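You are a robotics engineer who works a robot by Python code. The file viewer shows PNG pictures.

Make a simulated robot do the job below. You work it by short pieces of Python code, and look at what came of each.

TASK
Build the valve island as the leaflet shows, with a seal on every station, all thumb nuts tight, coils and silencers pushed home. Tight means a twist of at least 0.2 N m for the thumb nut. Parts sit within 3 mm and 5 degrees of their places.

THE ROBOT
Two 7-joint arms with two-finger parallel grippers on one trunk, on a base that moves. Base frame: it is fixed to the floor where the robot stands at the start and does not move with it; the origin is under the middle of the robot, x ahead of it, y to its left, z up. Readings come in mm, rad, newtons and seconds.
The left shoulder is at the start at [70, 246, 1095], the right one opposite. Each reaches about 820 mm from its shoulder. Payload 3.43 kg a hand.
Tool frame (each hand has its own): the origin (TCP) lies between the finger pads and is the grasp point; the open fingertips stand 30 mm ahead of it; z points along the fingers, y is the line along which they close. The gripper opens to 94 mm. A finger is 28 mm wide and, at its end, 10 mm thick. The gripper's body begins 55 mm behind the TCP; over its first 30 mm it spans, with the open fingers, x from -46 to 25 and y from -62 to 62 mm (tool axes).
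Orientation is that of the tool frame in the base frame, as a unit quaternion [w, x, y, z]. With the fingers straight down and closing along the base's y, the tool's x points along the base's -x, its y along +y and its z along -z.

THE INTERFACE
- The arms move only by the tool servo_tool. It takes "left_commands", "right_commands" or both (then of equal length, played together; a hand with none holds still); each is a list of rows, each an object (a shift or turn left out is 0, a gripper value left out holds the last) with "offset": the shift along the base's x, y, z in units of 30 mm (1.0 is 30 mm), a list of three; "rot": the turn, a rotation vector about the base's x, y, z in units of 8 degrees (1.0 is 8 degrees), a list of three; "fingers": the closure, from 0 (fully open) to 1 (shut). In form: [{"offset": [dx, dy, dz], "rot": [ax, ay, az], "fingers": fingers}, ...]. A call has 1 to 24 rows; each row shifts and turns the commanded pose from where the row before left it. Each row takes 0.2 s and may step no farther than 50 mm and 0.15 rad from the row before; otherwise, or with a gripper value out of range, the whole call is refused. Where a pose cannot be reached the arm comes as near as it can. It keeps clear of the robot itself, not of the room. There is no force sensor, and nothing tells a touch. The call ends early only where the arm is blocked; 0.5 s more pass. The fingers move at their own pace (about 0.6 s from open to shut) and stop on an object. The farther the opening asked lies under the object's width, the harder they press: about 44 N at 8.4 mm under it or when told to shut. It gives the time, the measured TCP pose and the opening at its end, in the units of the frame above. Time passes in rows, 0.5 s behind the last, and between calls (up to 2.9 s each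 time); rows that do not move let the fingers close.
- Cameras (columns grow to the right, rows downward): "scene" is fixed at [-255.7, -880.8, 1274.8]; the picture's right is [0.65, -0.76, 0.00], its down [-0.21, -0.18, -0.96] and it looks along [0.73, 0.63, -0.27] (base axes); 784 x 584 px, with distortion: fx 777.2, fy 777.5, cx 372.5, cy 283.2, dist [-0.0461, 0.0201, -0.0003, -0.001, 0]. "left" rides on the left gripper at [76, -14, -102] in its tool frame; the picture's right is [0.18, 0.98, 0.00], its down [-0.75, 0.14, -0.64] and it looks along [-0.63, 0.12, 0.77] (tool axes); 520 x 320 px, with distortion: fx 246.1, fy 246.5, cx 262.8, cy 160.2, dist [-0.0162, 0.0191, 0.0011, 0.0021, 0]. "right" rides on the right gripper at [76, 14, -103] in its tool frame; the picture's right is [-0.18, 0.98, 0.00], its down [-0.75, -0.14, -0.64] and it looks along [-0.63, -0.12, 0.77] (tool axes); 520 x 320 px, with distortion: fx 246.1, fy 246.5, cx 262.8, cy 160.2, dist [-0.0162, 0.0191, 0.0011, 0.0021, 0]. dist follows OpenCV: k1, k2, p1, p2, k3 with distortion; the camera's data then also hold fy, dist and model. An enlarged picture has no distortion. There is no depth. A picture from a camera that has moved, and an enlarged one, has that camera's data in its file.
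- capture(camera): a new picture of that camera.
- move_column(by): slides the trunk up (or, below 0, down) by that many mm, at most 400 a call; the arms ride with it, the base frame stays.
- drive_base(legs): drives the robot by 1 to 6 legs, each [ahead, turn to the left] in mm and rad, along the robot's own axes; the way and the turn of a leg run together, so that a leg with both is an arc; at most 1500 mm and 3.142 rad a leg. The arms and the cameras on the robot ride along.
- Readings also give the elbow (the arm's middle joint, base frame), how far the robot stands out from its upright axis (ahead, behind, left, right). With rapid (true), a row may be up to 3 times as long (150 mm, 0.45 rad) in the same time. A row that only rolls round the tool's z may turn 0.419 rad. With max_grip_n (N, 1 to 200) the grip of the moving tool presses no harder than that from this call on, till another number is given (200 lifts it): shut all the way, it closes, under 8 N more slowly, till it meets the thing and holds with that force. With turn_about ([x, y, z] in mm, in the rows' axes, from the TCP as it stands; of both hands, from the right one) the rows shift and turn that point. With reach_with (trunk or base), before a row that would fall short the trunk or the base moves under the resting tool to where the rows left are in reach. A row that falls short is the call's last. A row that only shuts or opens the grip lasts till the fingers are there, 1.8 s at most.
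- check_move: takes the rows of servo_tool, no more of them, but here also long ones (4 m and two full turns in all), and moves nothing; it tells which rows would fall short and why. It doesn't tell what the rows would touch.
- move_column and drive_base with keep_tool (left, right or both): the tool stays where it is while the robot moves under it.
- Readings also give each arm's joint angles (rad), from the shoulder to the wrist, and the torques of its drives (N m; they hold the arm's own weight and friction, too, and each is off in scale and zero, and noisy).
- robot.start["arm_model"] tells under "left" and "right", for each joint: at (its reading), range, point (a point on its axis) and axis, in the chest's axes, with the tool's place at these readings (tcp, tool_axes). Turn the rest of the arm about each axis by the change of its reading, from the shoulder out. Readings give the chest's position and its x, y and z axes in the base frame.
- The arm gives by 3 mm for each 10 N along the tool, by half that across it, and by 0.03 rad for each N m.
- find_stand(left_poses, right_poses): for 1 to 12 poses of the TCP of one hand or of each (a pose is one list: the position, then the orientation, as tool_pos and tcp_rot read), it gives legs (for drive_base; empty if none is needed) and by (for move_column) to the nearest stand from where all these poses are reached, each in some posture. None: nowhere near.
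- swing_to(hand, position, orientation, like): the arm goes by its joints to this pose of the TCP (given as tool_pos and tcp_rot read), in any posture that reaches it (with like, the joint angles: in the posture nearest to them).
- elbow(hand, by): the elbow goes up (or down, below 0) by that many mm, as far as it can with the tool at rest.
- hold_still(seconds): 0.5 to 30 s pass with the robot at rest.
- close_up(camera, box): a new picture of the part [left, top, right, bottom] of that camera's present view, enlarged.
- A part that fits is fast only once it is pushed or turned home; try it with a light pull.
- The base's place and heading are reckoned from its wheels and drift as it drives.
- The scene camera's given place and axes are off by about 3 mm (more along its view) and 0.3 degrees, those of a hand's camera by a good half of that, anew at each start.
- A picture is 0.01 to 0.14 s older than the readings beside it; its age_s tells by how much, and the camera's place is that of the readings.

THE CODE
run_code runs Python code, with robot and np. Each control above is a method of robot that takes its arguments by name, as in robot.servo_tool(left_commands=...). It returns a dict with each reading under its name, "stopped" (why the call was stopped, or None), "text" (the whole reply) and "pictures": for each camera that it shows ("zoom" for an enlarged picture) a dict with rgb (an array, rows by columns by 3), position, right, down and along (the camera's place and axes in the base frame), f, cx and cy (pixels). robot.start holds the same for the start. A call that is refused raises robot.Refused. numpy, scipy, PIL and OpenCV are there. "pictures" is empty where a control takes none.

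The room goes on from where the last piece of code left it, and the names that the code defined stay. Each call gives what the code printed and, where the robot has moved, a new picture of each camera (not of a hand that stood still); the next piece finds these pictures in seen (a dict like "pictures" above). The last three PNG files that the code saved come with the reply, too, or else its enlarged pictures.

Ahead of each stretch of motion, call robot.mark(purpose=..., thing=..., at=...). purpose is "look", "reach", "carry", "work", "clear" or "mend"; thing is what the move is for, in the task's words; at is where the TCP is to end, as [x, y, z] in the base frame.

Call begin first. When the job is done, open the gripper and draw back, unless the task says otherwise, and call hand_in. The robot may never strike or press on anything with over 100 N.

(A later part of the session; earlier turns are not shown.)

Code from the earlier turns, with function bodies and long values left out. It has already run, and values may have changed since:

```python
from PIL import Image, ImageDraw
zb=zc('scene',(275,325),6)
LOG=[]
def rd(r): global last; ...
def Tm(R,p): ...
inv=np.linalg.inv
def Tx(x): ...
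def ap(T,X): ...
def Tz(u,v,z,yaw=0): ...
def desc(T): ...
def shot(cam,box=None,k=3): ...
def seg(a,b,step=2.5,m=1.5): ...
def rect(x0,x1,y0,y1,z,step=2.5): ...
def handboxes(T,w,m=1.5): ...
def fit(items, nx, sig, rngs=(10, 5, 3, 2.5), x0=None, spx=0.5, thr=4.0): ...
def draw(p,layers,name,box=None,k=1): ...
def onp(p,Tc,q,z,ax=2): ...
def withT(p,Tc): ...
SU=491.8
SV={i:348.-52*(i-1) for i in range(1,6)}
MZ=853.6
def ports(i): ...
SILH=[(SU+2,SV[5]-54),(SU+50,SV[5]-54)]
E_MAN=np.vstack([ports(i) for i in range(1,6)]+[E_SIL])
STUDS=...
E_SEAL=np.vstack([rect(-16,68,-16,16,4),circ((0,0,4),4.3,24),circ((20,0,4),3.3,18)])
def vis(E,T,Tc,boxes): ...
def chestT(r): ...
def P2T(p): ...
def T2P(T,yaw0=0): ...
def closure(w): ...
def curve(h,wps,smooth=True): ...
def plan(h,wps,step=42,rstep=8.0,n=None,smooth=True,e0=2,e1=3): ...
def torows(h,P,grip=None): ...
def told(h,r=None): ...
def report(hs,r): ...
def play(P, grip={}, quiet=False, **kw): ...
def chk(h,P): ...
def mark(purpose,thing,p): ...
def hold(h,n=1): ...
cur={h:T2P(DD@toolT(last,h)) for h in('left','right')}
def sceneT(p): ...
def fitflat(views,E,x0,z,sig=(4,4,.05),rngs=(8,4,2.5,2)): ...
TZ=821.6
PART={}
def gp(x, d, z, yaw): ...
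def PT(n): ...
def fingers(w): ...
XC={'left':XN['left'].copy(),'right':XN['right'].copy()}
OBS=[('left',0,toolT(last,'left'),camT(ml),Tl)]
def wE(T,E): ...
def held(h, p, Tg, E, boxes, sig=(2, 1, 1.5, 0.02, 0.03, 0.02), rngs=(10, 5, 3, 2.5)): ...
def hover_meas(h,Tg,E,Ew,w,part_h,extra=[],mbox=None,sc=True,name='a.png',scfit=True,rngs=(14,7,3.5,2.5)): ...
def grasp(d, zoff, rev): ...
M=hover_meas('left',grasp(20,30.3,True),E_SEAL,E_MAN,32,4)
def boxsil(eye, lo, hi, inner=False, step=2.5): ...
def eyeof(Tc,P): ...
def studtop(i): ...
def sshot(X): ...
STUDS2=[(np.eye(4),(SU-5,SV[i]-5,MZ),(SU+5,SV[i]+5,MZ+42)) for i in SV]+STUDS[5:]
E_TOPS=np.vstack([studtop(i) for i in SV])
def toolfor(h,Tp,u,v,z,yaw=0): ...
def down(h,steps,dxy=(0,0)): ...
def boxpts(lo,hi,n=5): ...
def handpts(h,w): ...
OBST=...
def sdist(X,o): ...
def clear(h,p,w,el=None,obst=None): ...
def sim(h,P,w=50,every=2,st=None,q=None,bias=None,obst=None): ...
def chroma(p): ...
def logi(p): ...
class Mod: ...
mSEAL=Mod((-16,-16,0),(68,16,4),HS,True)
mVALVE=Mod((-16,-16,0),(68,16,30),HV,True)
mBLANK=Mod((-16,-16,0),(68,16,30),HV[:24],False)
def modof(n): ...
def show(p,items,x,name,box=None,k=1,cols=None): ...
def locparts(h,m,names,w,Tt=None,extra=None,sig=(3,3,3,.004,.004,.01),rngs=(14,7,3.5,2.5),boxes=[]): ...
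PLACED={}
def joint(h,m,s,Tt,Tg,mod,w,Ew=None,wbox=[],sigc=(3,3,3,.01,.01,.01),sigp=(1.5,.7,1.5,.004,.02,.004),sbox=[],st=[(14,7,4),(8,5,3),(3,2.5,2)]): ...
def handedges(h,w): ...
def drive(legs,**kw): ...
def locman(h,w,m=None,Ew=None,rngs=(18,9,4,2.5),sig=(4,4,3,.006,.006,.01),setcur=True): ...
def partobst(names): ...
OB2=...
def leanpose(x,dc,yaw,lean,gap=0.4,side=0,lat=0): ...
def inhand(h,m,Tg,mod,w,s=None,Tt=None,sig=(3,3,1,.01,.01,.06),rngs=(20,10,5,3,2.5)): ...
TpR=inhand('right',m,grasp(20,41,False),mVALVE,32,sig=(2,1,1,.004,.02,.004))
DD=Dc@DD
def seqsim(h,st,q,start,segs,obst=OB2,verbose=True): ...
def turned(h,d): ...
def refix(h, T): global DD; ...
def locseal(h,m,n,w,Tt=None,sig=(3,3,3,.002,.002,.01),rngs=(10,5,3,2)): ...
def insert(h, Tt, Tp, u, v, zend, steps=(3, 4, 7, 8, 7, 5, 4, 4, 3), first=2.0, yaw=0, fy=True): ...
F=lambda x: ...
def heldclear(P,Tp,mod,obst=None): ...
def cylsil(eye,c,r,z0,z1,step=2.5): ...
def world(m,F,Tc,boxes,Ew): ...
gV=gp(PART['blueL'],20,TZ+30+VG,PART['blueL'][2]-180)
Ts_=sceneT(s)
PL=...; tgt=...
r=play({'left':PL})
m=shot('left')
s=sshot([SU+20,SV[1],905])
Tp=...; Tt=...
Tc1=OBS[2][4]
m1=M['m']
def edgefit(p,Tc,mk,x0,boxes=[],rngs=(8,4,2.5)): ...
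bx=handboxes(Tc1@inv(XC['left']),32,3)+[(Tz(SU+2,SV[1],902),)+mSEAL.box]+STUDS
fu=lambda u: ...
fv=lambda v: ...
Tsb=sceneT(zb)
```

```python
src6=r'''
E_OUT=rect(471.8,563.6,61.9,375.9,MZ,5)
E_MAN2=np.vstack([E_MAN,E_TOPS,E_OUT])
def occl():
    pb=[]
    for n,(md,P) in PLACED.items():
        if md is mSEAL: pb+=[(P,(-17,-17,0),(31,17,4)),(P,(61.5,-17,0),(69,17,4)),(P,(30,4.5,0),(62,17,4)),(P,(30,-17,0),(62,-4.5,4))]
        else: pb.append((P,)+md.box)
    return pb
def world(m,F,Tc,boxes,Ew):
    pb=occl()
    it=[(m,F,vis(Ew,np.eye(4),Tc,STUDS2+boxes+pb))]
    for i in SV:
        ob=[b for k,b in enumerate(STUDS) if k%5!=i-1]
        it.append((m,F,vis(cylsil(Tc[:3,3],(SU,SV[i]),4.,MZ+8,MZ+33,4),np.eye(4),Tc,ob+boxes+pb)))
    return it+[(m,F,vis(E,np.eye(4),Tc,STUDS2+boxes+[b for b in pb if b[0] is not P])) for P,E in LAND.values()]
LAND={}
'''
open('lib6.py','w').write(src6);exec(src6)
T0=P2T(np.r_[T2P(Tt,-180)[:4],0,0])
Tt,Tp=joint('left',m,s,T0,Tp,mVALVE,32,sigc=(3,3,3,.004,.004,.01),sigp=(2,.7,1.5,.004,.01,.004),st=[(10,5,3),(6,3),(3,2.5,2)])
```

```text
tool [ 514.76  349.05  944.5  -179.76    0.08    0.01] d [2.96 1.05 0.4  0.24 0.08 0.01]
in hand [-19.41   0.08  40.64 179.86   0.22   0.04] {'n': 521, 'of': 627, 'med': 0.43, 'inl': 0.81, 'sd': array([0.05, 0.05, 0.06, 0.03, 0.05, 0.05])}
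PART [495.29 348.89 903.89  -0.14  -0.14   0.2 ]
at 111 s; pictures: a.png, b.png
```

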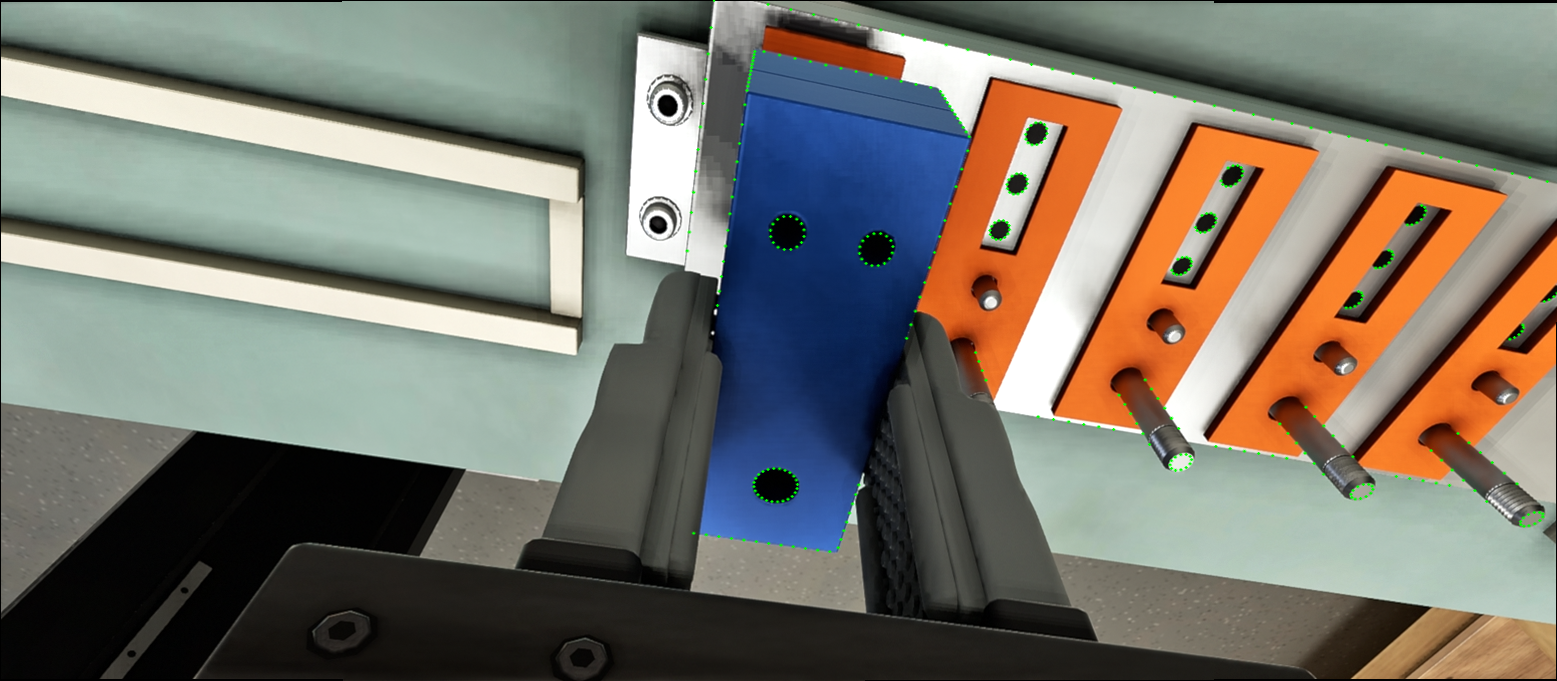

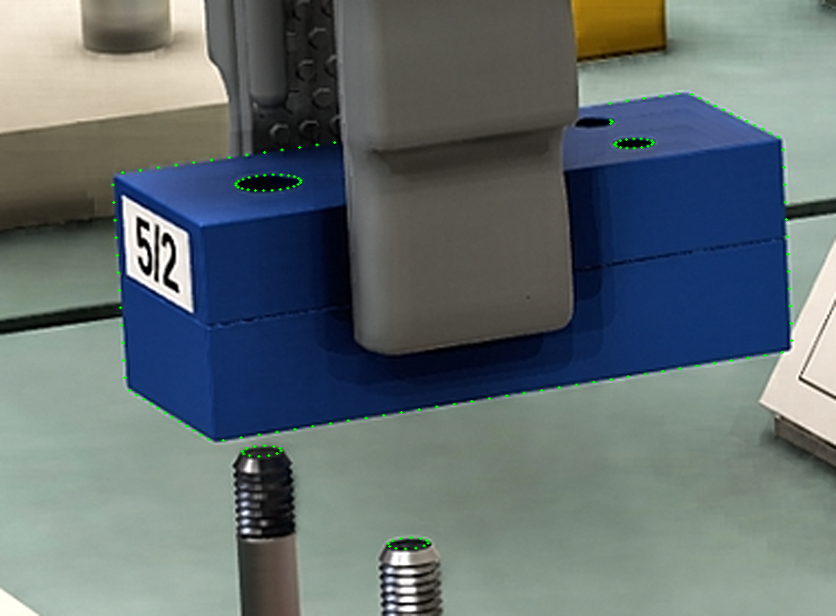

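```python
mark('carry','blue valve',toolfor('left',Tp,SU,SV[1],MZ+4))
r=insert('left',Tt,Tp,SU,SV[1],MZ+4.0,steps=(2.5,3,4,7,8,6,4,4,3,2),first=2.5,fy=False)
m=shot('left');s=sshot([SU+20,SV[1],875])
Tt,Tp=joint('left',m,s,P2T(cur['left']),Tp,mVALVE,32,sigp=(1,.5,1.5,.004,.02,.004))
print([l['left_joint torques'] for l in LOG[-2:]])
```

```text
left t 113.5 cmd [ 511.26  348.16  898.21 -179.76    0.08    0.01] | read-cmd [ 0.38  0.31 -2.81 -0.04 -0.08 -0.01] w 31.7 q [1.73, 0.475, 1.358, 1.552, -0.899, -1.724, -0.763] elb [ 574.  678. 1125.]
tool [ 511.69  347.84  898.37 -179.85    0.31    0.23] d [ 0.43 -0.32  0.16 -0.09  0.23  0.23]
in hand [-19.31   0.07  40.65 179.78  -0.09   0.07] {'n': 391, 'of': 541, 'med': 0.33, 'inl': 0.8, 'sd': array([0.04, 0.03, 0.05, 0.03, 0.05, 0.05])}
PART [492.16 347.89 857.82   0.02   0.4    0.07]
[[16.47, 0.36, 10.46, -2.31, -0.13, -0.24, -0.06], [16.54, 0.53, 9.67, -3.42, -0.6, -0.2, -0.05]]
at 114 s; pictures: scene, left, a.png, b.png
```

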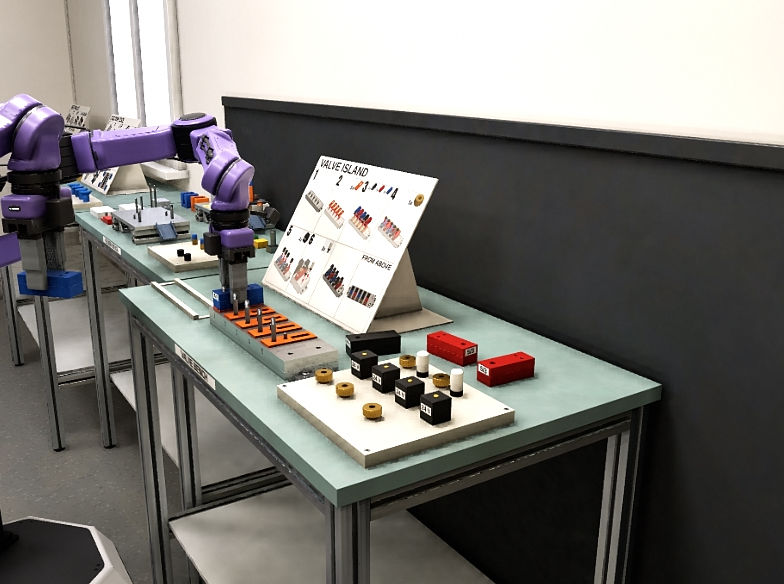

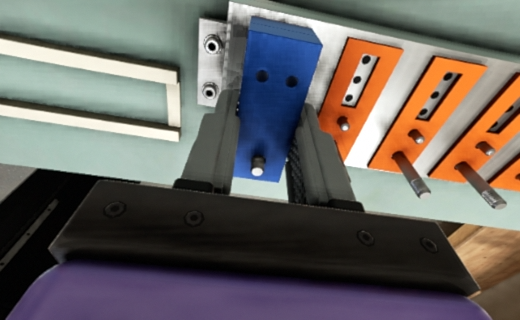

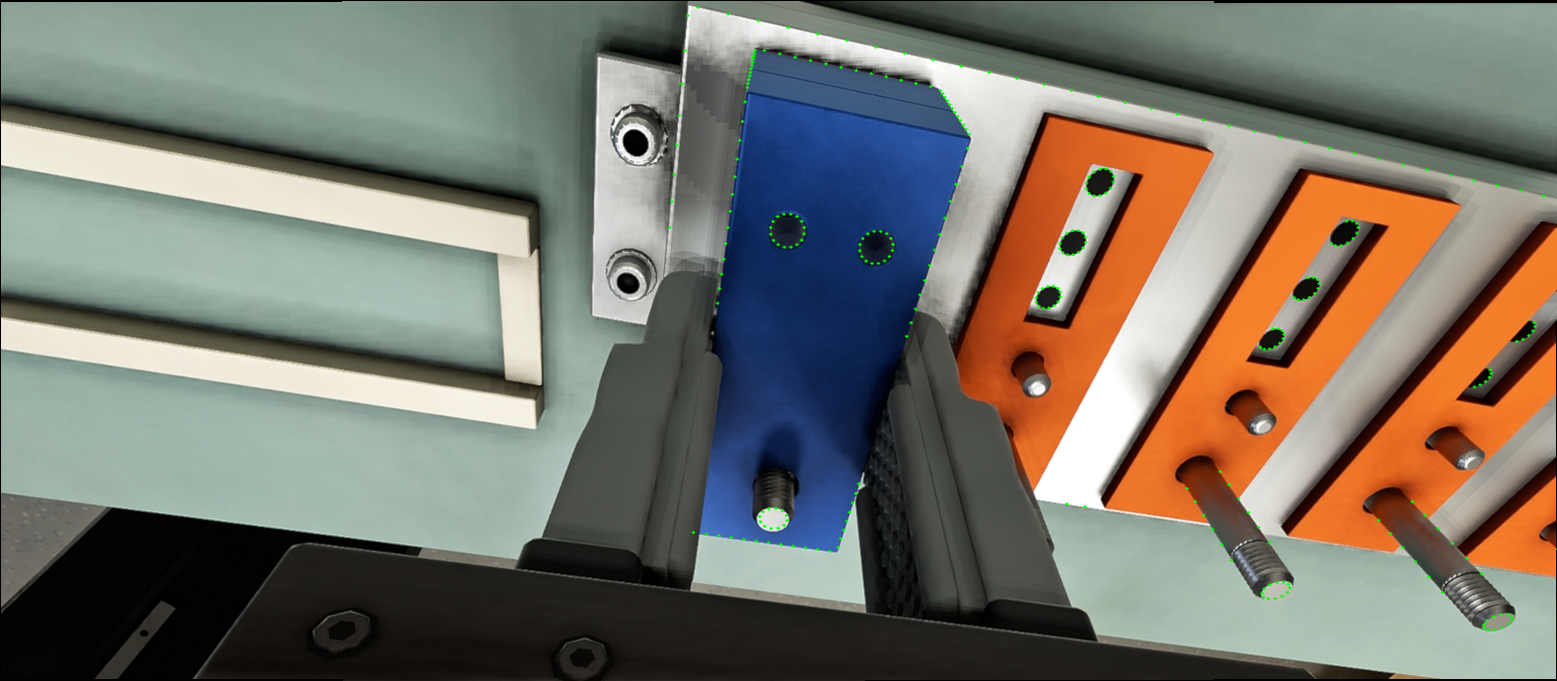

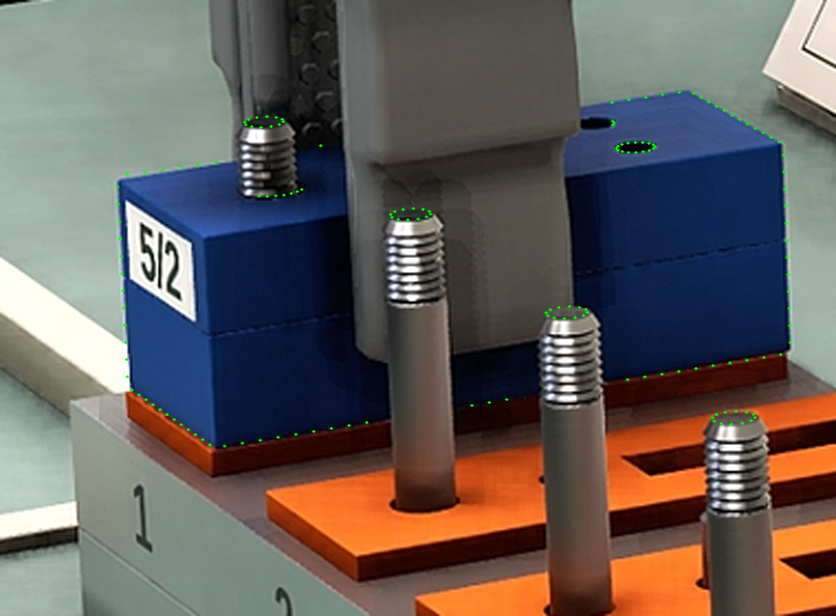

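```python
cur['left']=T2P(Tt,-180);c=cur['left'].copy()
park=np.array([550,660,1030,-180,0,0])
mark('clear','blue valve',park)
r=play({'left':hold('left')},grip={'left':{0:46}},quiet=True)
PLACED['v1']=(mVALVE,Tz(SU,SV[1],MZ+4))
PL=plan('left',[c+[0,0,25,0,0,0],c+[3,12,60,0,0,0],(548,520,1010,-180),park]);q=sim('left',PL,46,3,obst=OB2)
r=play({'left':PL})
C=DD@chestT(last);d=desc(C);print(d)
b=np.degrees(np.arctan2(226-d[1],126-d[0]));L=float(np.hypot(226-d[1],126-d[0]));print(b,L)
mark('carry','blue valve',[SU+20,SV[3],944])
r=drive([[0,float(np.radians(b-d[5]))],[L,0]])
```

```text
0 [ 512.  348.  918. -180.    0.    0.] [ 1.77  0.47  1.37  1.54 -0.84 -1.77 -0.75] 0.0 elb [ 573.  676. 1137.] [(-0.4, 'fingers', 'studs'), (34.1, 'fingers', 'man')]
3 [ 532.  426.  990. -180.    0.    0.] [ 1.93  0.74  1.39  1.79 -0.67 -1.93 -0.69] 0.0 elb [ 588.  757. 1169.] []
6 [ 549.  542. 1014. -180.    0.    0.] [ 2.06  1.13  1.38  2.1  -0.56 -2.08 -0.68] 0.0 elb [ 583.  872. 1156.] []
9 [ 550.  647. 1029. -180.    0.    0.] [ 2.18  1.51  1.4   2.31 -0.35 -2.38 -0.61] 0.0 elb [ 544.  965. 1113.] []
10 [ 550.  660. 1030. -180.    0.    0.] [ 2.19  1.56  1.41  2.33 -0.31 -2.43 -0.59] 0.0 elb [ 537.  975. 1105.] []
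left t 117.0 cmd [ 550.  660. 1030. -180.    0.    0.] | read-cmd [ 0.93  1.42 -1.7   0.31 -0.5  -0.28] w 45.8 q [2.3, 1.567, 1.306, 2.337, -0.316, -2.428, -0.59] elb [ 535.  978. 1102.]
[  86.1   670.25 1086.3    -0.      0.01  -45.59]
-84.86736319821325 446.03916787540965
base [ 125.97  227.27 1087.7     0.     -0.03  -84.36] None
left t 121.7 cmd [ 481.29  -71.16 1030.   -218.76   -0.      0.  ] | read-cmd [ 1.06 -0.15 -2.1   0.3  -0.56 -0.09] w 45.8 q [2.299, 1.567, 1.306, 2.337, -0.311, -2.431, -0.586] elb [ 669.  183. 1103.]
right t 121.7 cmd [ -70.04 -173.77  997.    -84.31   -0.      0.  ] | read-cmd [ 0.94 -1.68  3.5  -0.41  0.25  0.06] w 31.8 q [2.318, 1.168, 1.119, 2.239, -0.574, -1.943, 1.648] elb [-355.    1. 1172.]
at 122 s; pictures: scene, right, left
```

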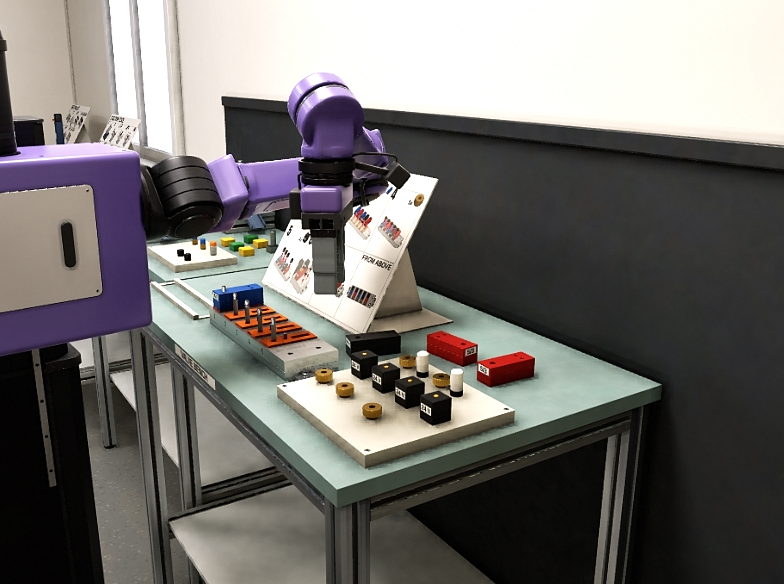

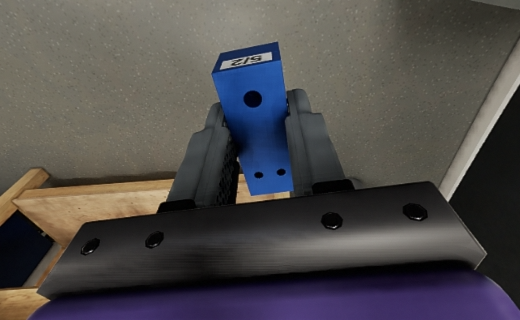

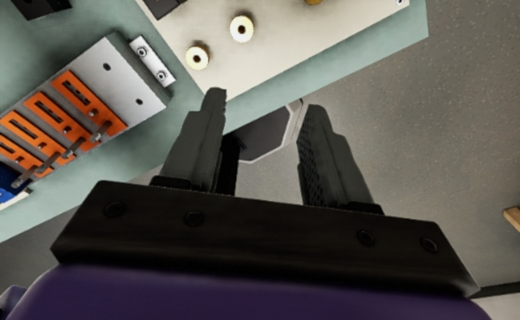

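```python
mL=shot('left');Tc=P2T(cur['left'])@XC['left']
print(onp(mL,Tc,(417,304),MZ),onp(mL,Tc,(321,199),MZ),SILH)
draw(mL,[(inv(Tc),E_MAN2,(255,0,0))],'b.png')
```

```text
[497.84  92.4  853.6 ] [545.2   91.89 853.6 ] [(493.8, 86.0), (541.8, 86.0)]
at 122 s; pictures: b.png
```

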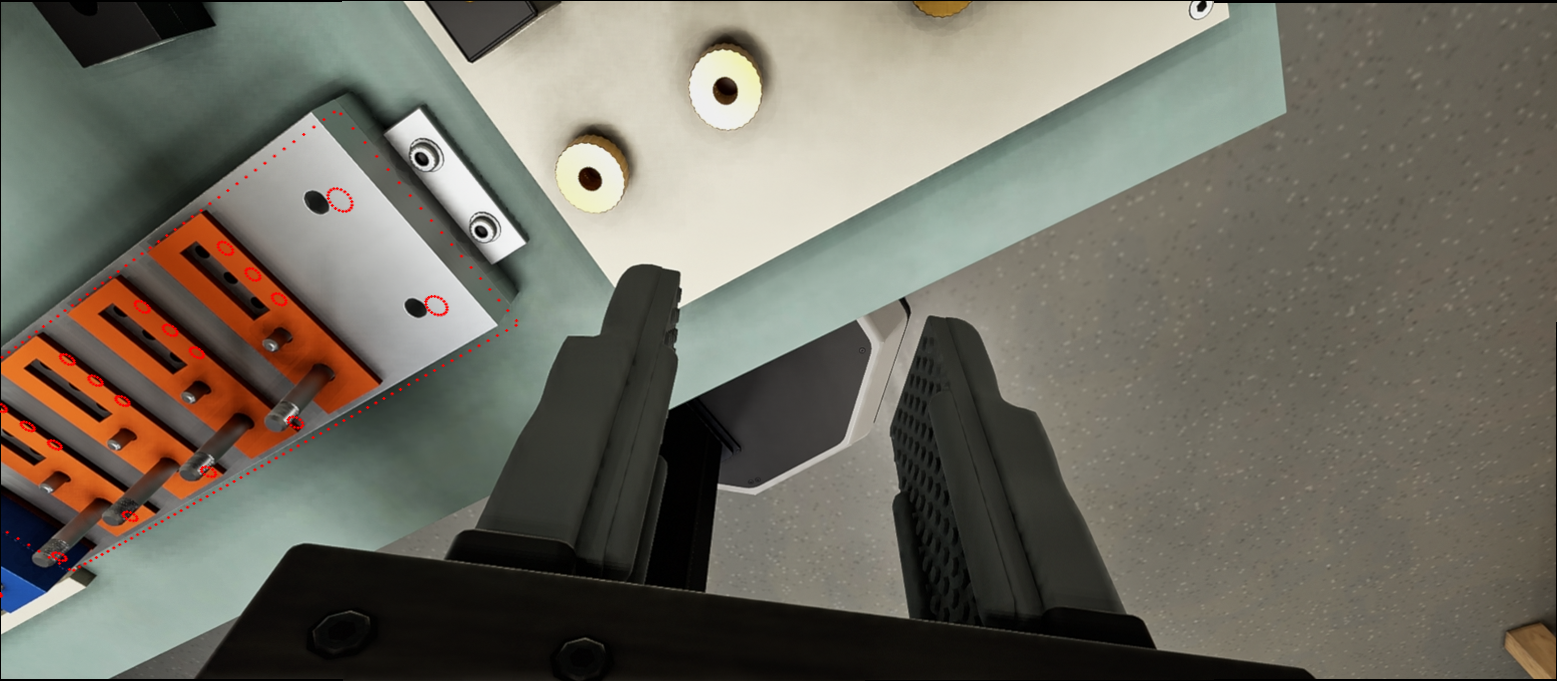

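```python
cur['left'][:2]-=[4.5,6.8];cur['left'][3]+=0.3
Tt=locman('left',46,mL,rngs=(14,7,4,2.5));TcL=Tt@XC['left'];refix('left',Tt)
print('nuts',[onp(mL,TcL,q,856.6) for q in [(590,179),(725,91)]])
d=desc(DD@chestT(last));print(d)
r=drive([[0,float(np.radians(0.5-d[5]))]])
m=shot('right');Tc=P2T(cur['right'])@XC['right']
draw(m,[(inv(Tc),E_MAN2,(255,0,0))],'a.png')
```

```text
tool [ 476.45  -78.02 1026.87 -219.06    0.01    0.21] d [-0.34 -0.06 -3.13 -0.6   0.01  0.21] told-true [ 5.89  6.71  1.03  0.6  -0.58 -0.3 ] {'n': 305, 'of': 360, 'med': 0.37, 'inl': 0.86, 'sd': array([0.16, 0.13, 0.23])}
refix [-5.89 -6.71] -0.5979145151365515
nuts [array([500.93,  -8.97, 856.6 ]), array([502.21, -66.05, 856.6 ])]
[ 123.21  224.27 1087.7     0.     -0.03  -84.95]
base [ 123.02  223.48 1088.5     0.02    0.01   -3.66] None
left t 125.7 cmd [ 475.28  526.91 1026.87 -137.76    0.01    0.21] | read-cmd [-0.29  0.27 -0.17  0.06 -0.57 -0.34] w 45.8 q [2.3, 1.569, 1.304, 2.339, -0.312, -2.431, -0.586] elb [ 254.  758. 1100.]
right t 125.7 cmd [487.11 -34.77 997.    -3.61  -0.     0.  ] | read-cmd [ 2.26  1.05  2.6  -0.39  0.23 -0.04] w 31.8 q [2.321, 1.168, 1.115, 2.239, -0.574, -1.943, 1.646] elb [ 269. -290. 1172.]
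at 126 s; pictures: scene, right, left, a.png
```

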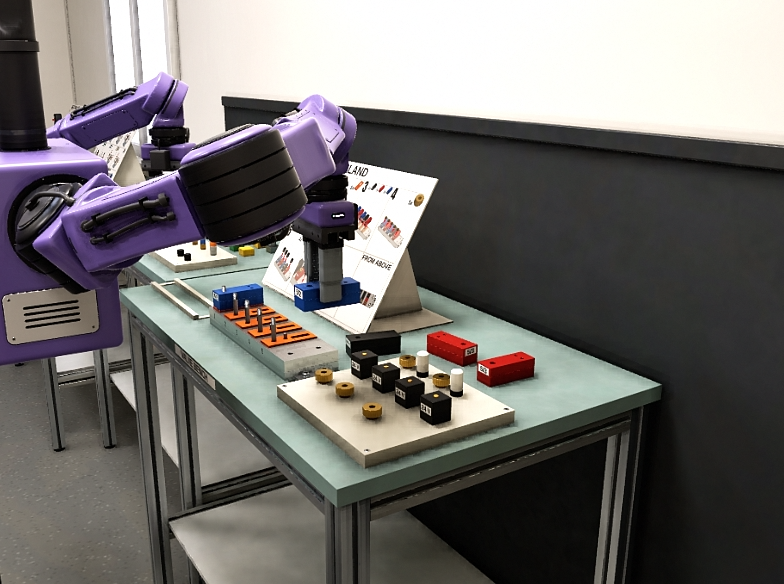

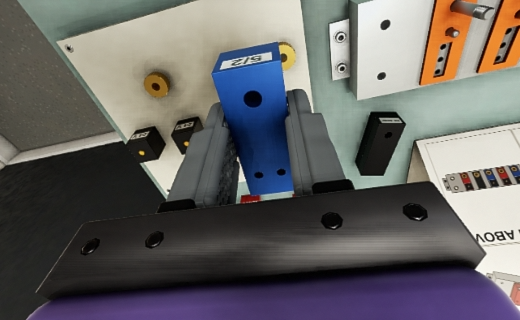

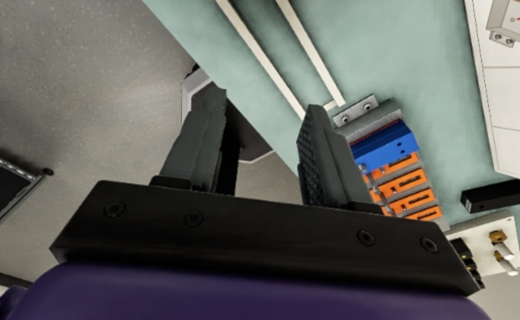

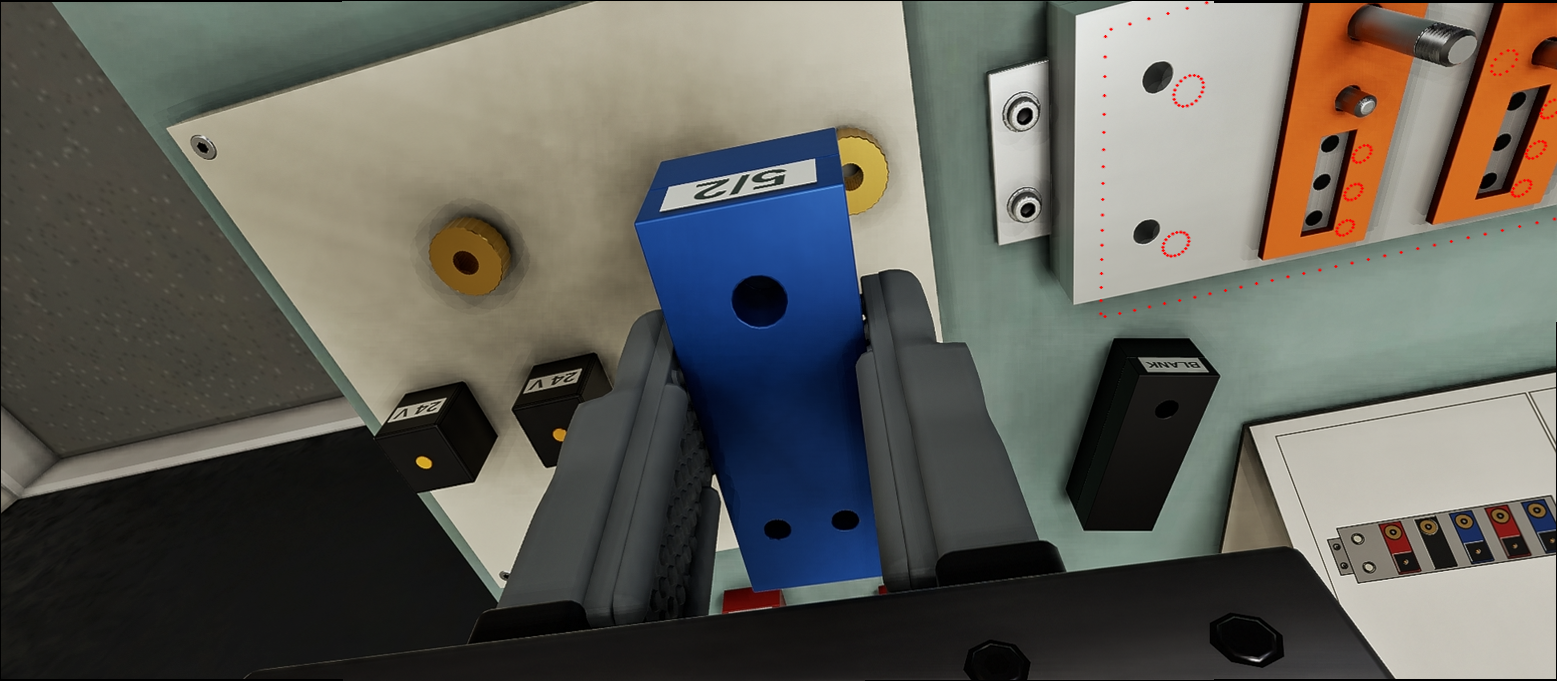

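```python
a=onp(m,Tc,(1157,77),MZ);b=onp(m,Tc,(1146,231),MZ);print(a,b)
cur['right'][:2]+=(np.array(SILH).mean(0)-(a+b)[:2]/2);cur['right'][2]+=2
Tt,TpR=joint('right',m,None,P2T(cur['right']),TpR,mVALVE,32,sigc=(4,4,3,.004,.004,.02),sigp=(1,.5,1,.003,.01,.003),st=[(16,8,4),(4,3),(3,2.5,2)])
cur['right']=T2P(Tt,0);refix('right',Tt);print(desc(DD@chestT(last)))
TcR=Tt@XC['right'];mR=m
x0=onp(m,TcR,(1166,409),TZ+30);print(x0)
def fitpart(views,mod,x0,z,sig=(3,3,.05),rngs=(8,4,2.5,2)):
    F=lambda x: Tz(x0[0]+x[0],x0[1]+x[1],z,x0[2]+np.degrees(x[2]));items=[]
    for p,Tc,bx in views: items+=mod.items(p,lambda x,Tc=Tc: inv(Tc)@F(x),Tc,F([0,0,0]),bx)
    x,i=fit(items,3,np.array(sig),rngs);show(views[0][0],items,x,'c.png')
    return np.array([x0[0]+x[0],x0[1]+x[1],x0[2]+np.degrees(x[2])]),i
PART['blank'],i=fitpart([(m,TcR,[])],mBLANK,(x0[0],x0[1],-17),TZ);print(PART['blank'],i)
```

```text
[487.78  76.85 853.6 ] [534.81  76.18 853.6 ]
tool [ 493.57  -27.25 1000.67   -2.72    0.08   -0.  ] d [-0.04 -1.96  1.67  0.89  0.08 -0.  ]
in hand [  20.73   -0.28   41.37 -179.8    -0.1   179.94] {'n': 302, 'of': 517, 'med': 0.26, 'inl': 0.88, 'sd': array([0.16, 0.1 , 0.22, 0.04, 0.04, 0.06])}
PART [472.91 -26.55 959.27   0.2    0.02  -2.66]
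refix [4.2  6.47] 1.280947200663749
[ 121.56  221.7  1088.5     0.02    0.01   -2.38]
[620.67  99.64 851.6 ]
[620.95  99.4  -12.81] {'n': 133, 'of': 138, 'med': 0.63, 'inl': 0.64, 'sd': array([0.06, 0.04, 0.  ])}
at 126 s; pictures: a.png, c.png
```

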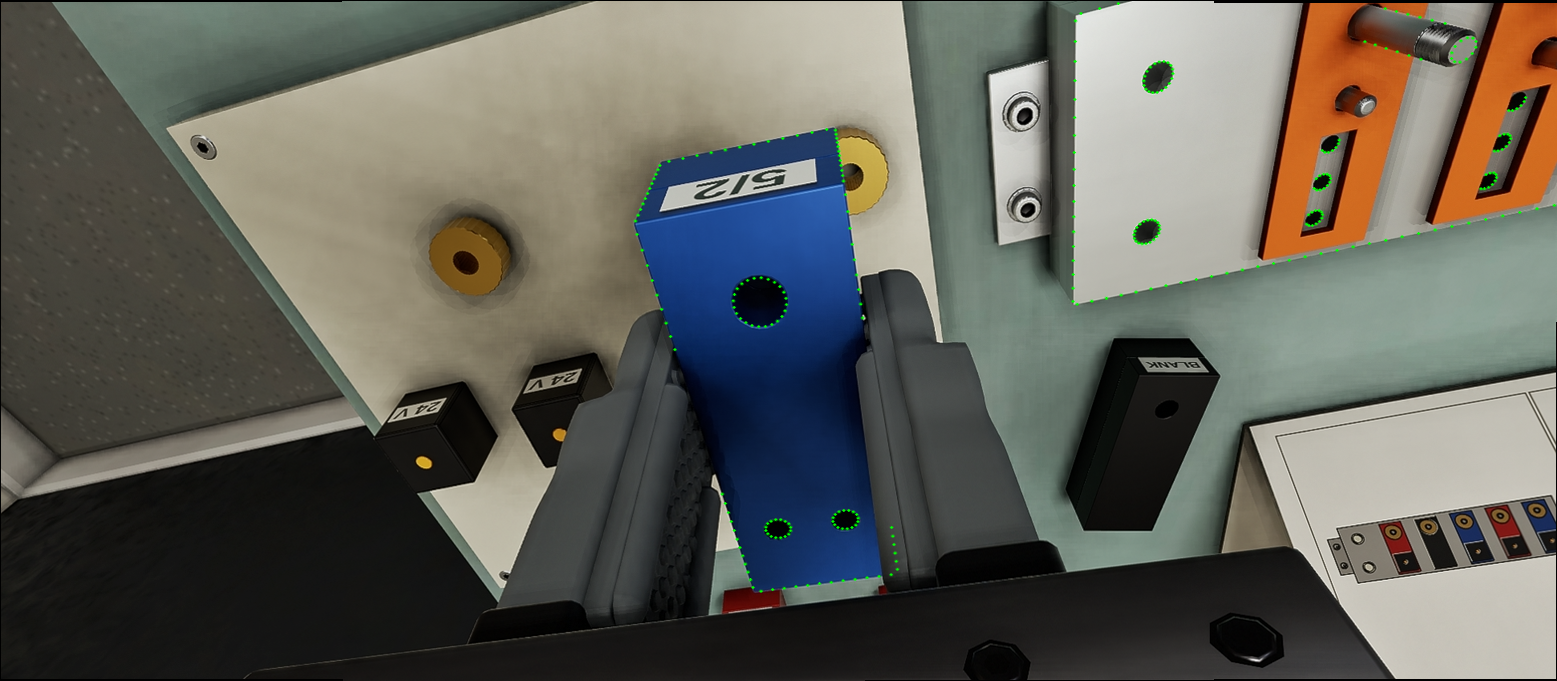

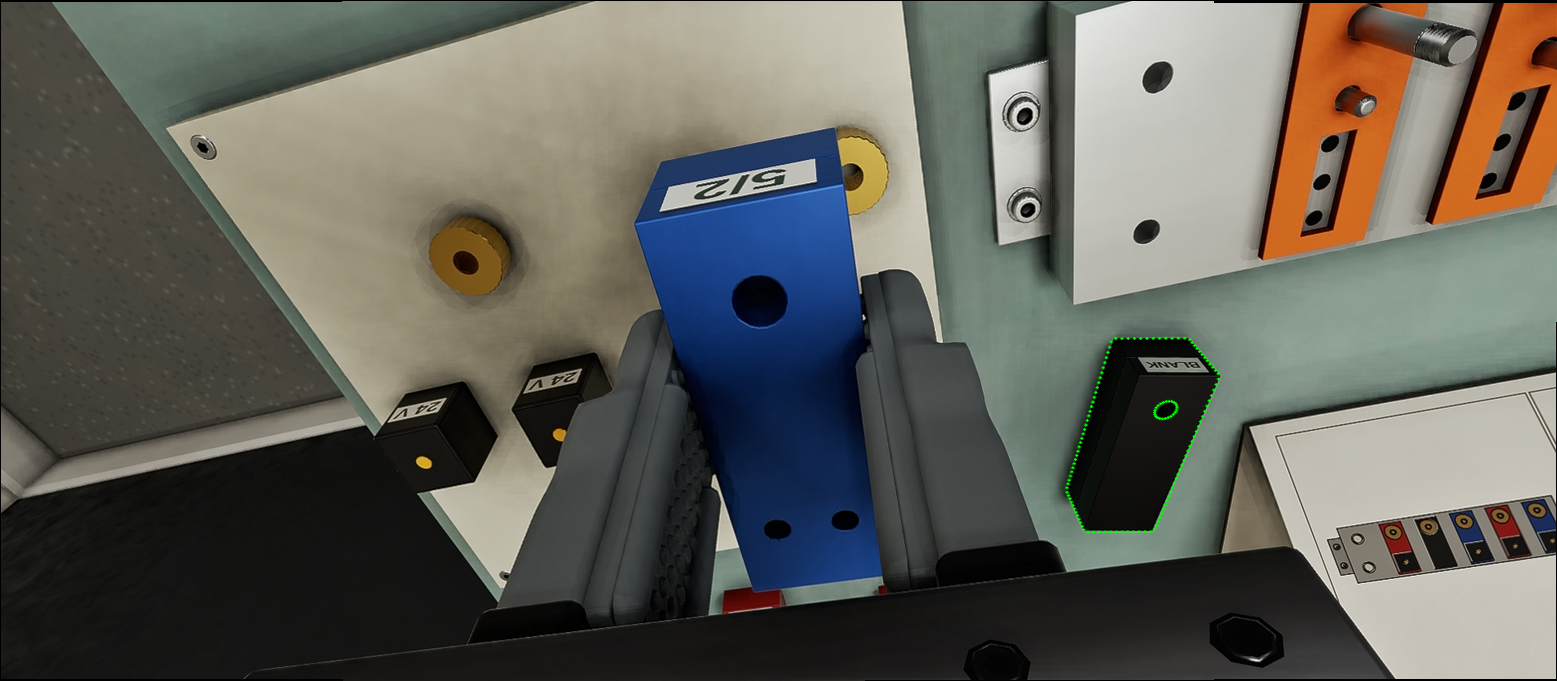

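```python
def hoverpose(Tp,u,v,z,yaw=0):
    return np.r_[np.array([u,v,z])-ap(P2T([0,0,0,yaw,0,0]),Tp[:3,3]),yaw,0,0]
tgt=hoverpose(TpR,SU,SV[3],897.1+6)
PR=plan('right',[(505,130,985,-1),tgt+[0,-14,16,0,0,0],tgt+[0,-1,5,0,0,0],tgt]);print(len(PR))
sim('right',PR,32,3,obst=OBST);heldclear(PR,TpR,mVALVE)
r=play({'right':PR})
m=shot('right');s=sshot([SU+20,SV[3],905])
Tt,Tp=joint('right',m,s,P2T(cur['right']),TpR,mVALVE,32,sigc=(3,3,3,.004,.004,.01),sigp=(1,.5,1,.003,.01,.003))
```

```text
9
0 [ 495.   -8. 1000.   -3.    0.   -0.] [ 2.3   1.1   1.13  2.23 -0.58 -1.9   1.67] 0.0 elb [ 295. -278. 1182.] []
3 [503. 105. 989.  -1.   0.  -0.] [ 2.18  0.71  1.24  2.12 -0.62 -1.71  1.8 ] 0.0 elb [ 375. -203. 1216.] []
6 [512. 216. 966.  -0.   0.   0.] [ 2.07  0.33  1.31  1.88 -0.66 -1.62  1.89] 0.0 elb [ 431. -104. 1217.] []
8 [513. 244. 944.   0.   0.   0.] [ 2.02  0.23  1.3   1.82 -0.71 -1.57  1.91] 0.0 elb [ 443.  -76. 1206.] []
held: [(5.0, 'studs', array([513., 244., 944.]))]
right t 128.0 cmd [512.53 244.28 944.47   0.     0.     0.  ] | read-cmd [0.23 0.84 0.83 0.07 0.24 0.08] w 31.8 q [2.068, 0.215, 1.243, 1.831, -0.702, -1.504, 1.864] elb [ 437.  -73. 1226.]
tool [513.5  244.56 945.7   -0.13   0.07   0.21] d [ 0.97  0.28  1.23 -0.13  0.07  0.21]
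in hand [  21.05   -0.36   40.75 -179.94   -0.24  179.79] {'n': 540, 'of': 574, 'med': 0.36, 'inl': 0.76, 'sd': array([0.04, 0.05, 0.04, 0.03, 0.03, 0.04])}
PART [492.49 244.1  904.93  -0.14   0.18   0.07]
at 128 s; pictures: scene, right, a.png, b.png
```

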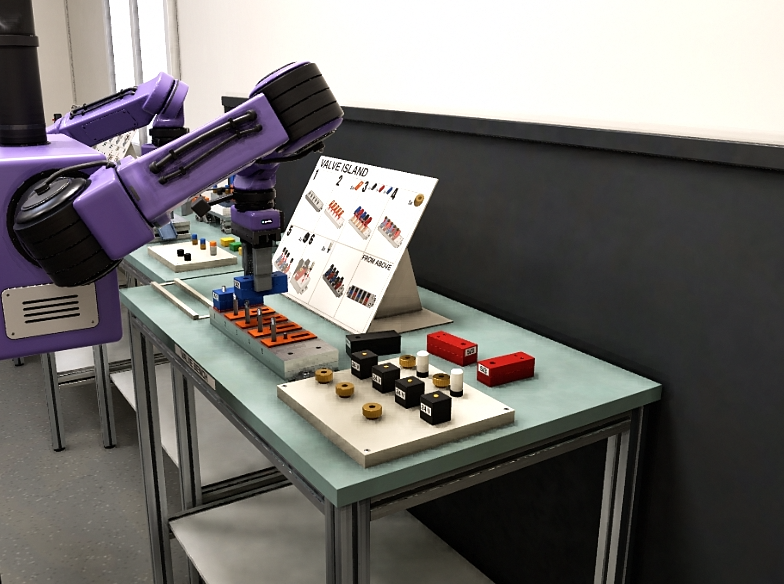

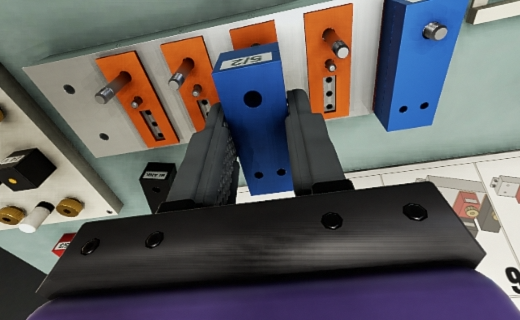

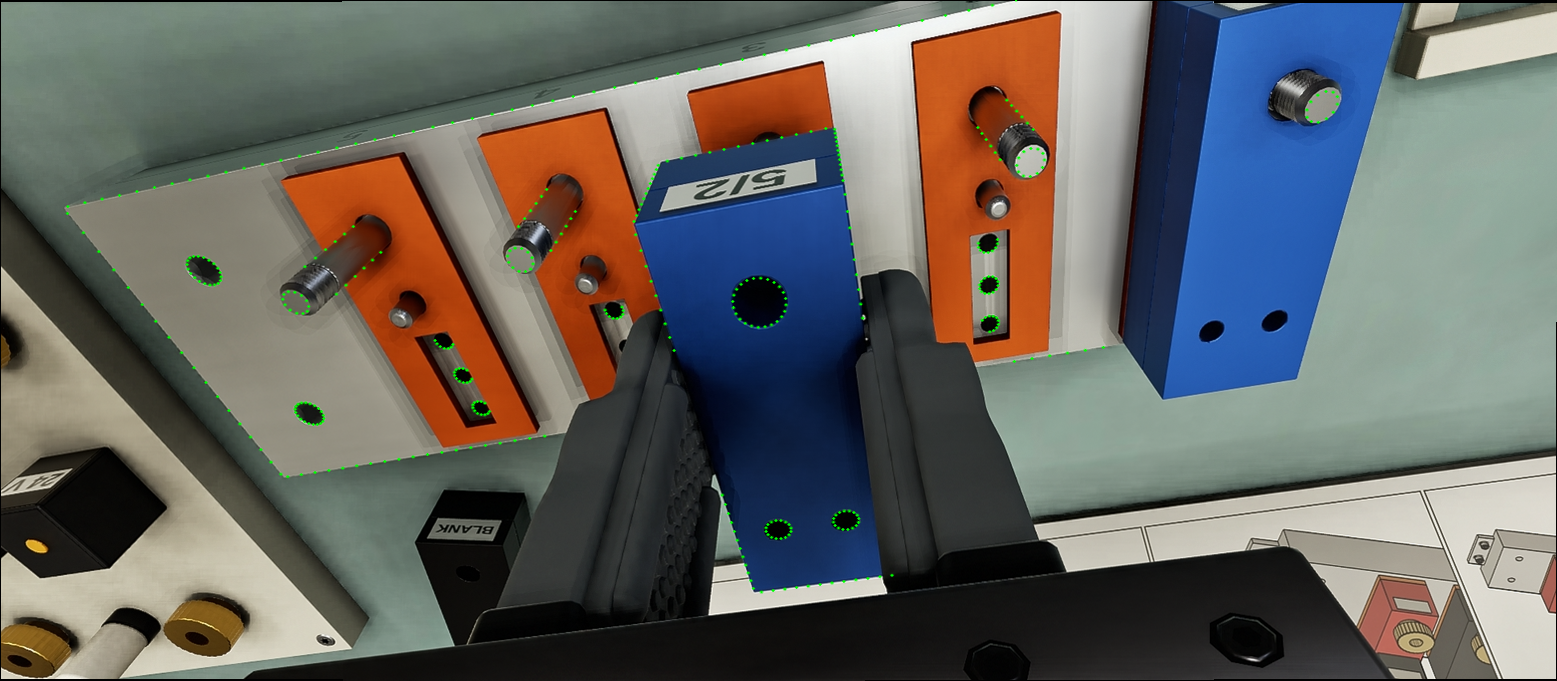

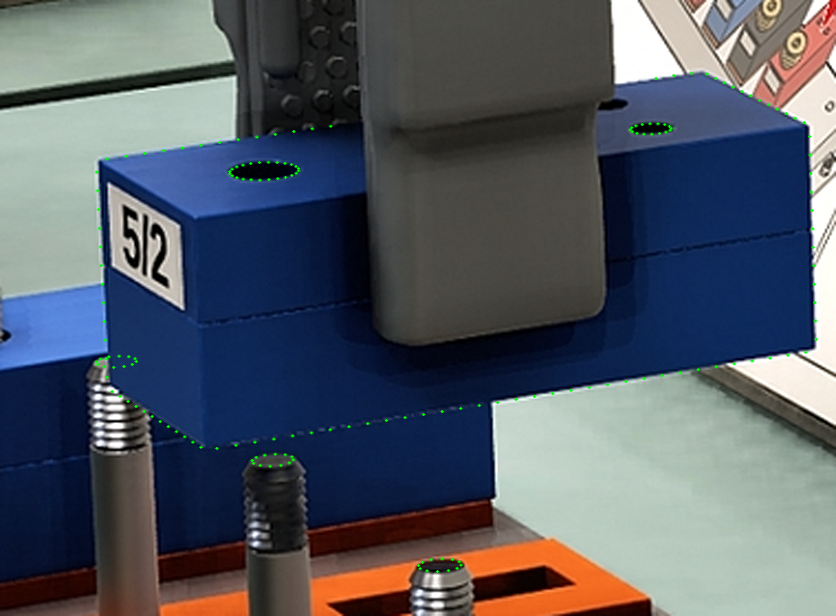

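```python
def seat(h,Tt,Tp,i,mod,thing):
    mark('carry',thing,toolfor(h,Tp,SU,SV[i],MZ+4))
    r=insert(h,Tt,Tp,SU,SV[i],MZ+4.0,steps=(3,3,4,7,8,6,4,4,3,2),first=3,fy=abs((desc(Tt@Tp)[5]+180)%360-180)>0.7)
    m=shot(h);s=sshot([SU+20,SV[i],875])
    Tt,Tp=joint(h,m,s,P2T(cur[h]),Tp,mod,32,sigc=(2,2,3,.003,.003,.006),sigp=(1,.5,1.5,.004,.02,.004))
    print([l[h+'_joint torques'] for l in LOG[-2:]]);return Tt,Tp
Tt,Tp=seat('right',Tt,Tp,3,mVALVE,'blue valve')
```

```text
right t 130.6 cmd [512.8  244.46 898.38  -0.13   0.07   0.21] | read-cmd [-0.3  -0.88 -0.58  0.2   0.18 -0.13] w 31.8 q [1.976, 0.197, 1.199, 1.841, -0.836, -1.431, 1.878] elb [ 451.  -68. 1199.]
tool [512.76 244.39 898.25  -0.13   0.25   0.24] d [-0.04 -0.07 -0.13  0.01  0.18  0.03]
in hand [ 21.22  -0.38  40.18 179.96  -0.86 179.81] {'n': 440, 'of': 499, 'med': 0.3, 'inl': 0.84, 'sd': array([0.02, 0.02, 0.03, 0.03, 0.04, 0.04])}
PART [491.71 243.89 857.98  -0.28   0.62   0.06]
[[14.72, 2.91, 8.74, -4.19, -0.09, 0.26, 0.0], [15.29, 2.41, 9.07, -2.83, -0.07, 0.31, 0.09]]
at 131 s; pictures: scene, right, a.png, b.png
```

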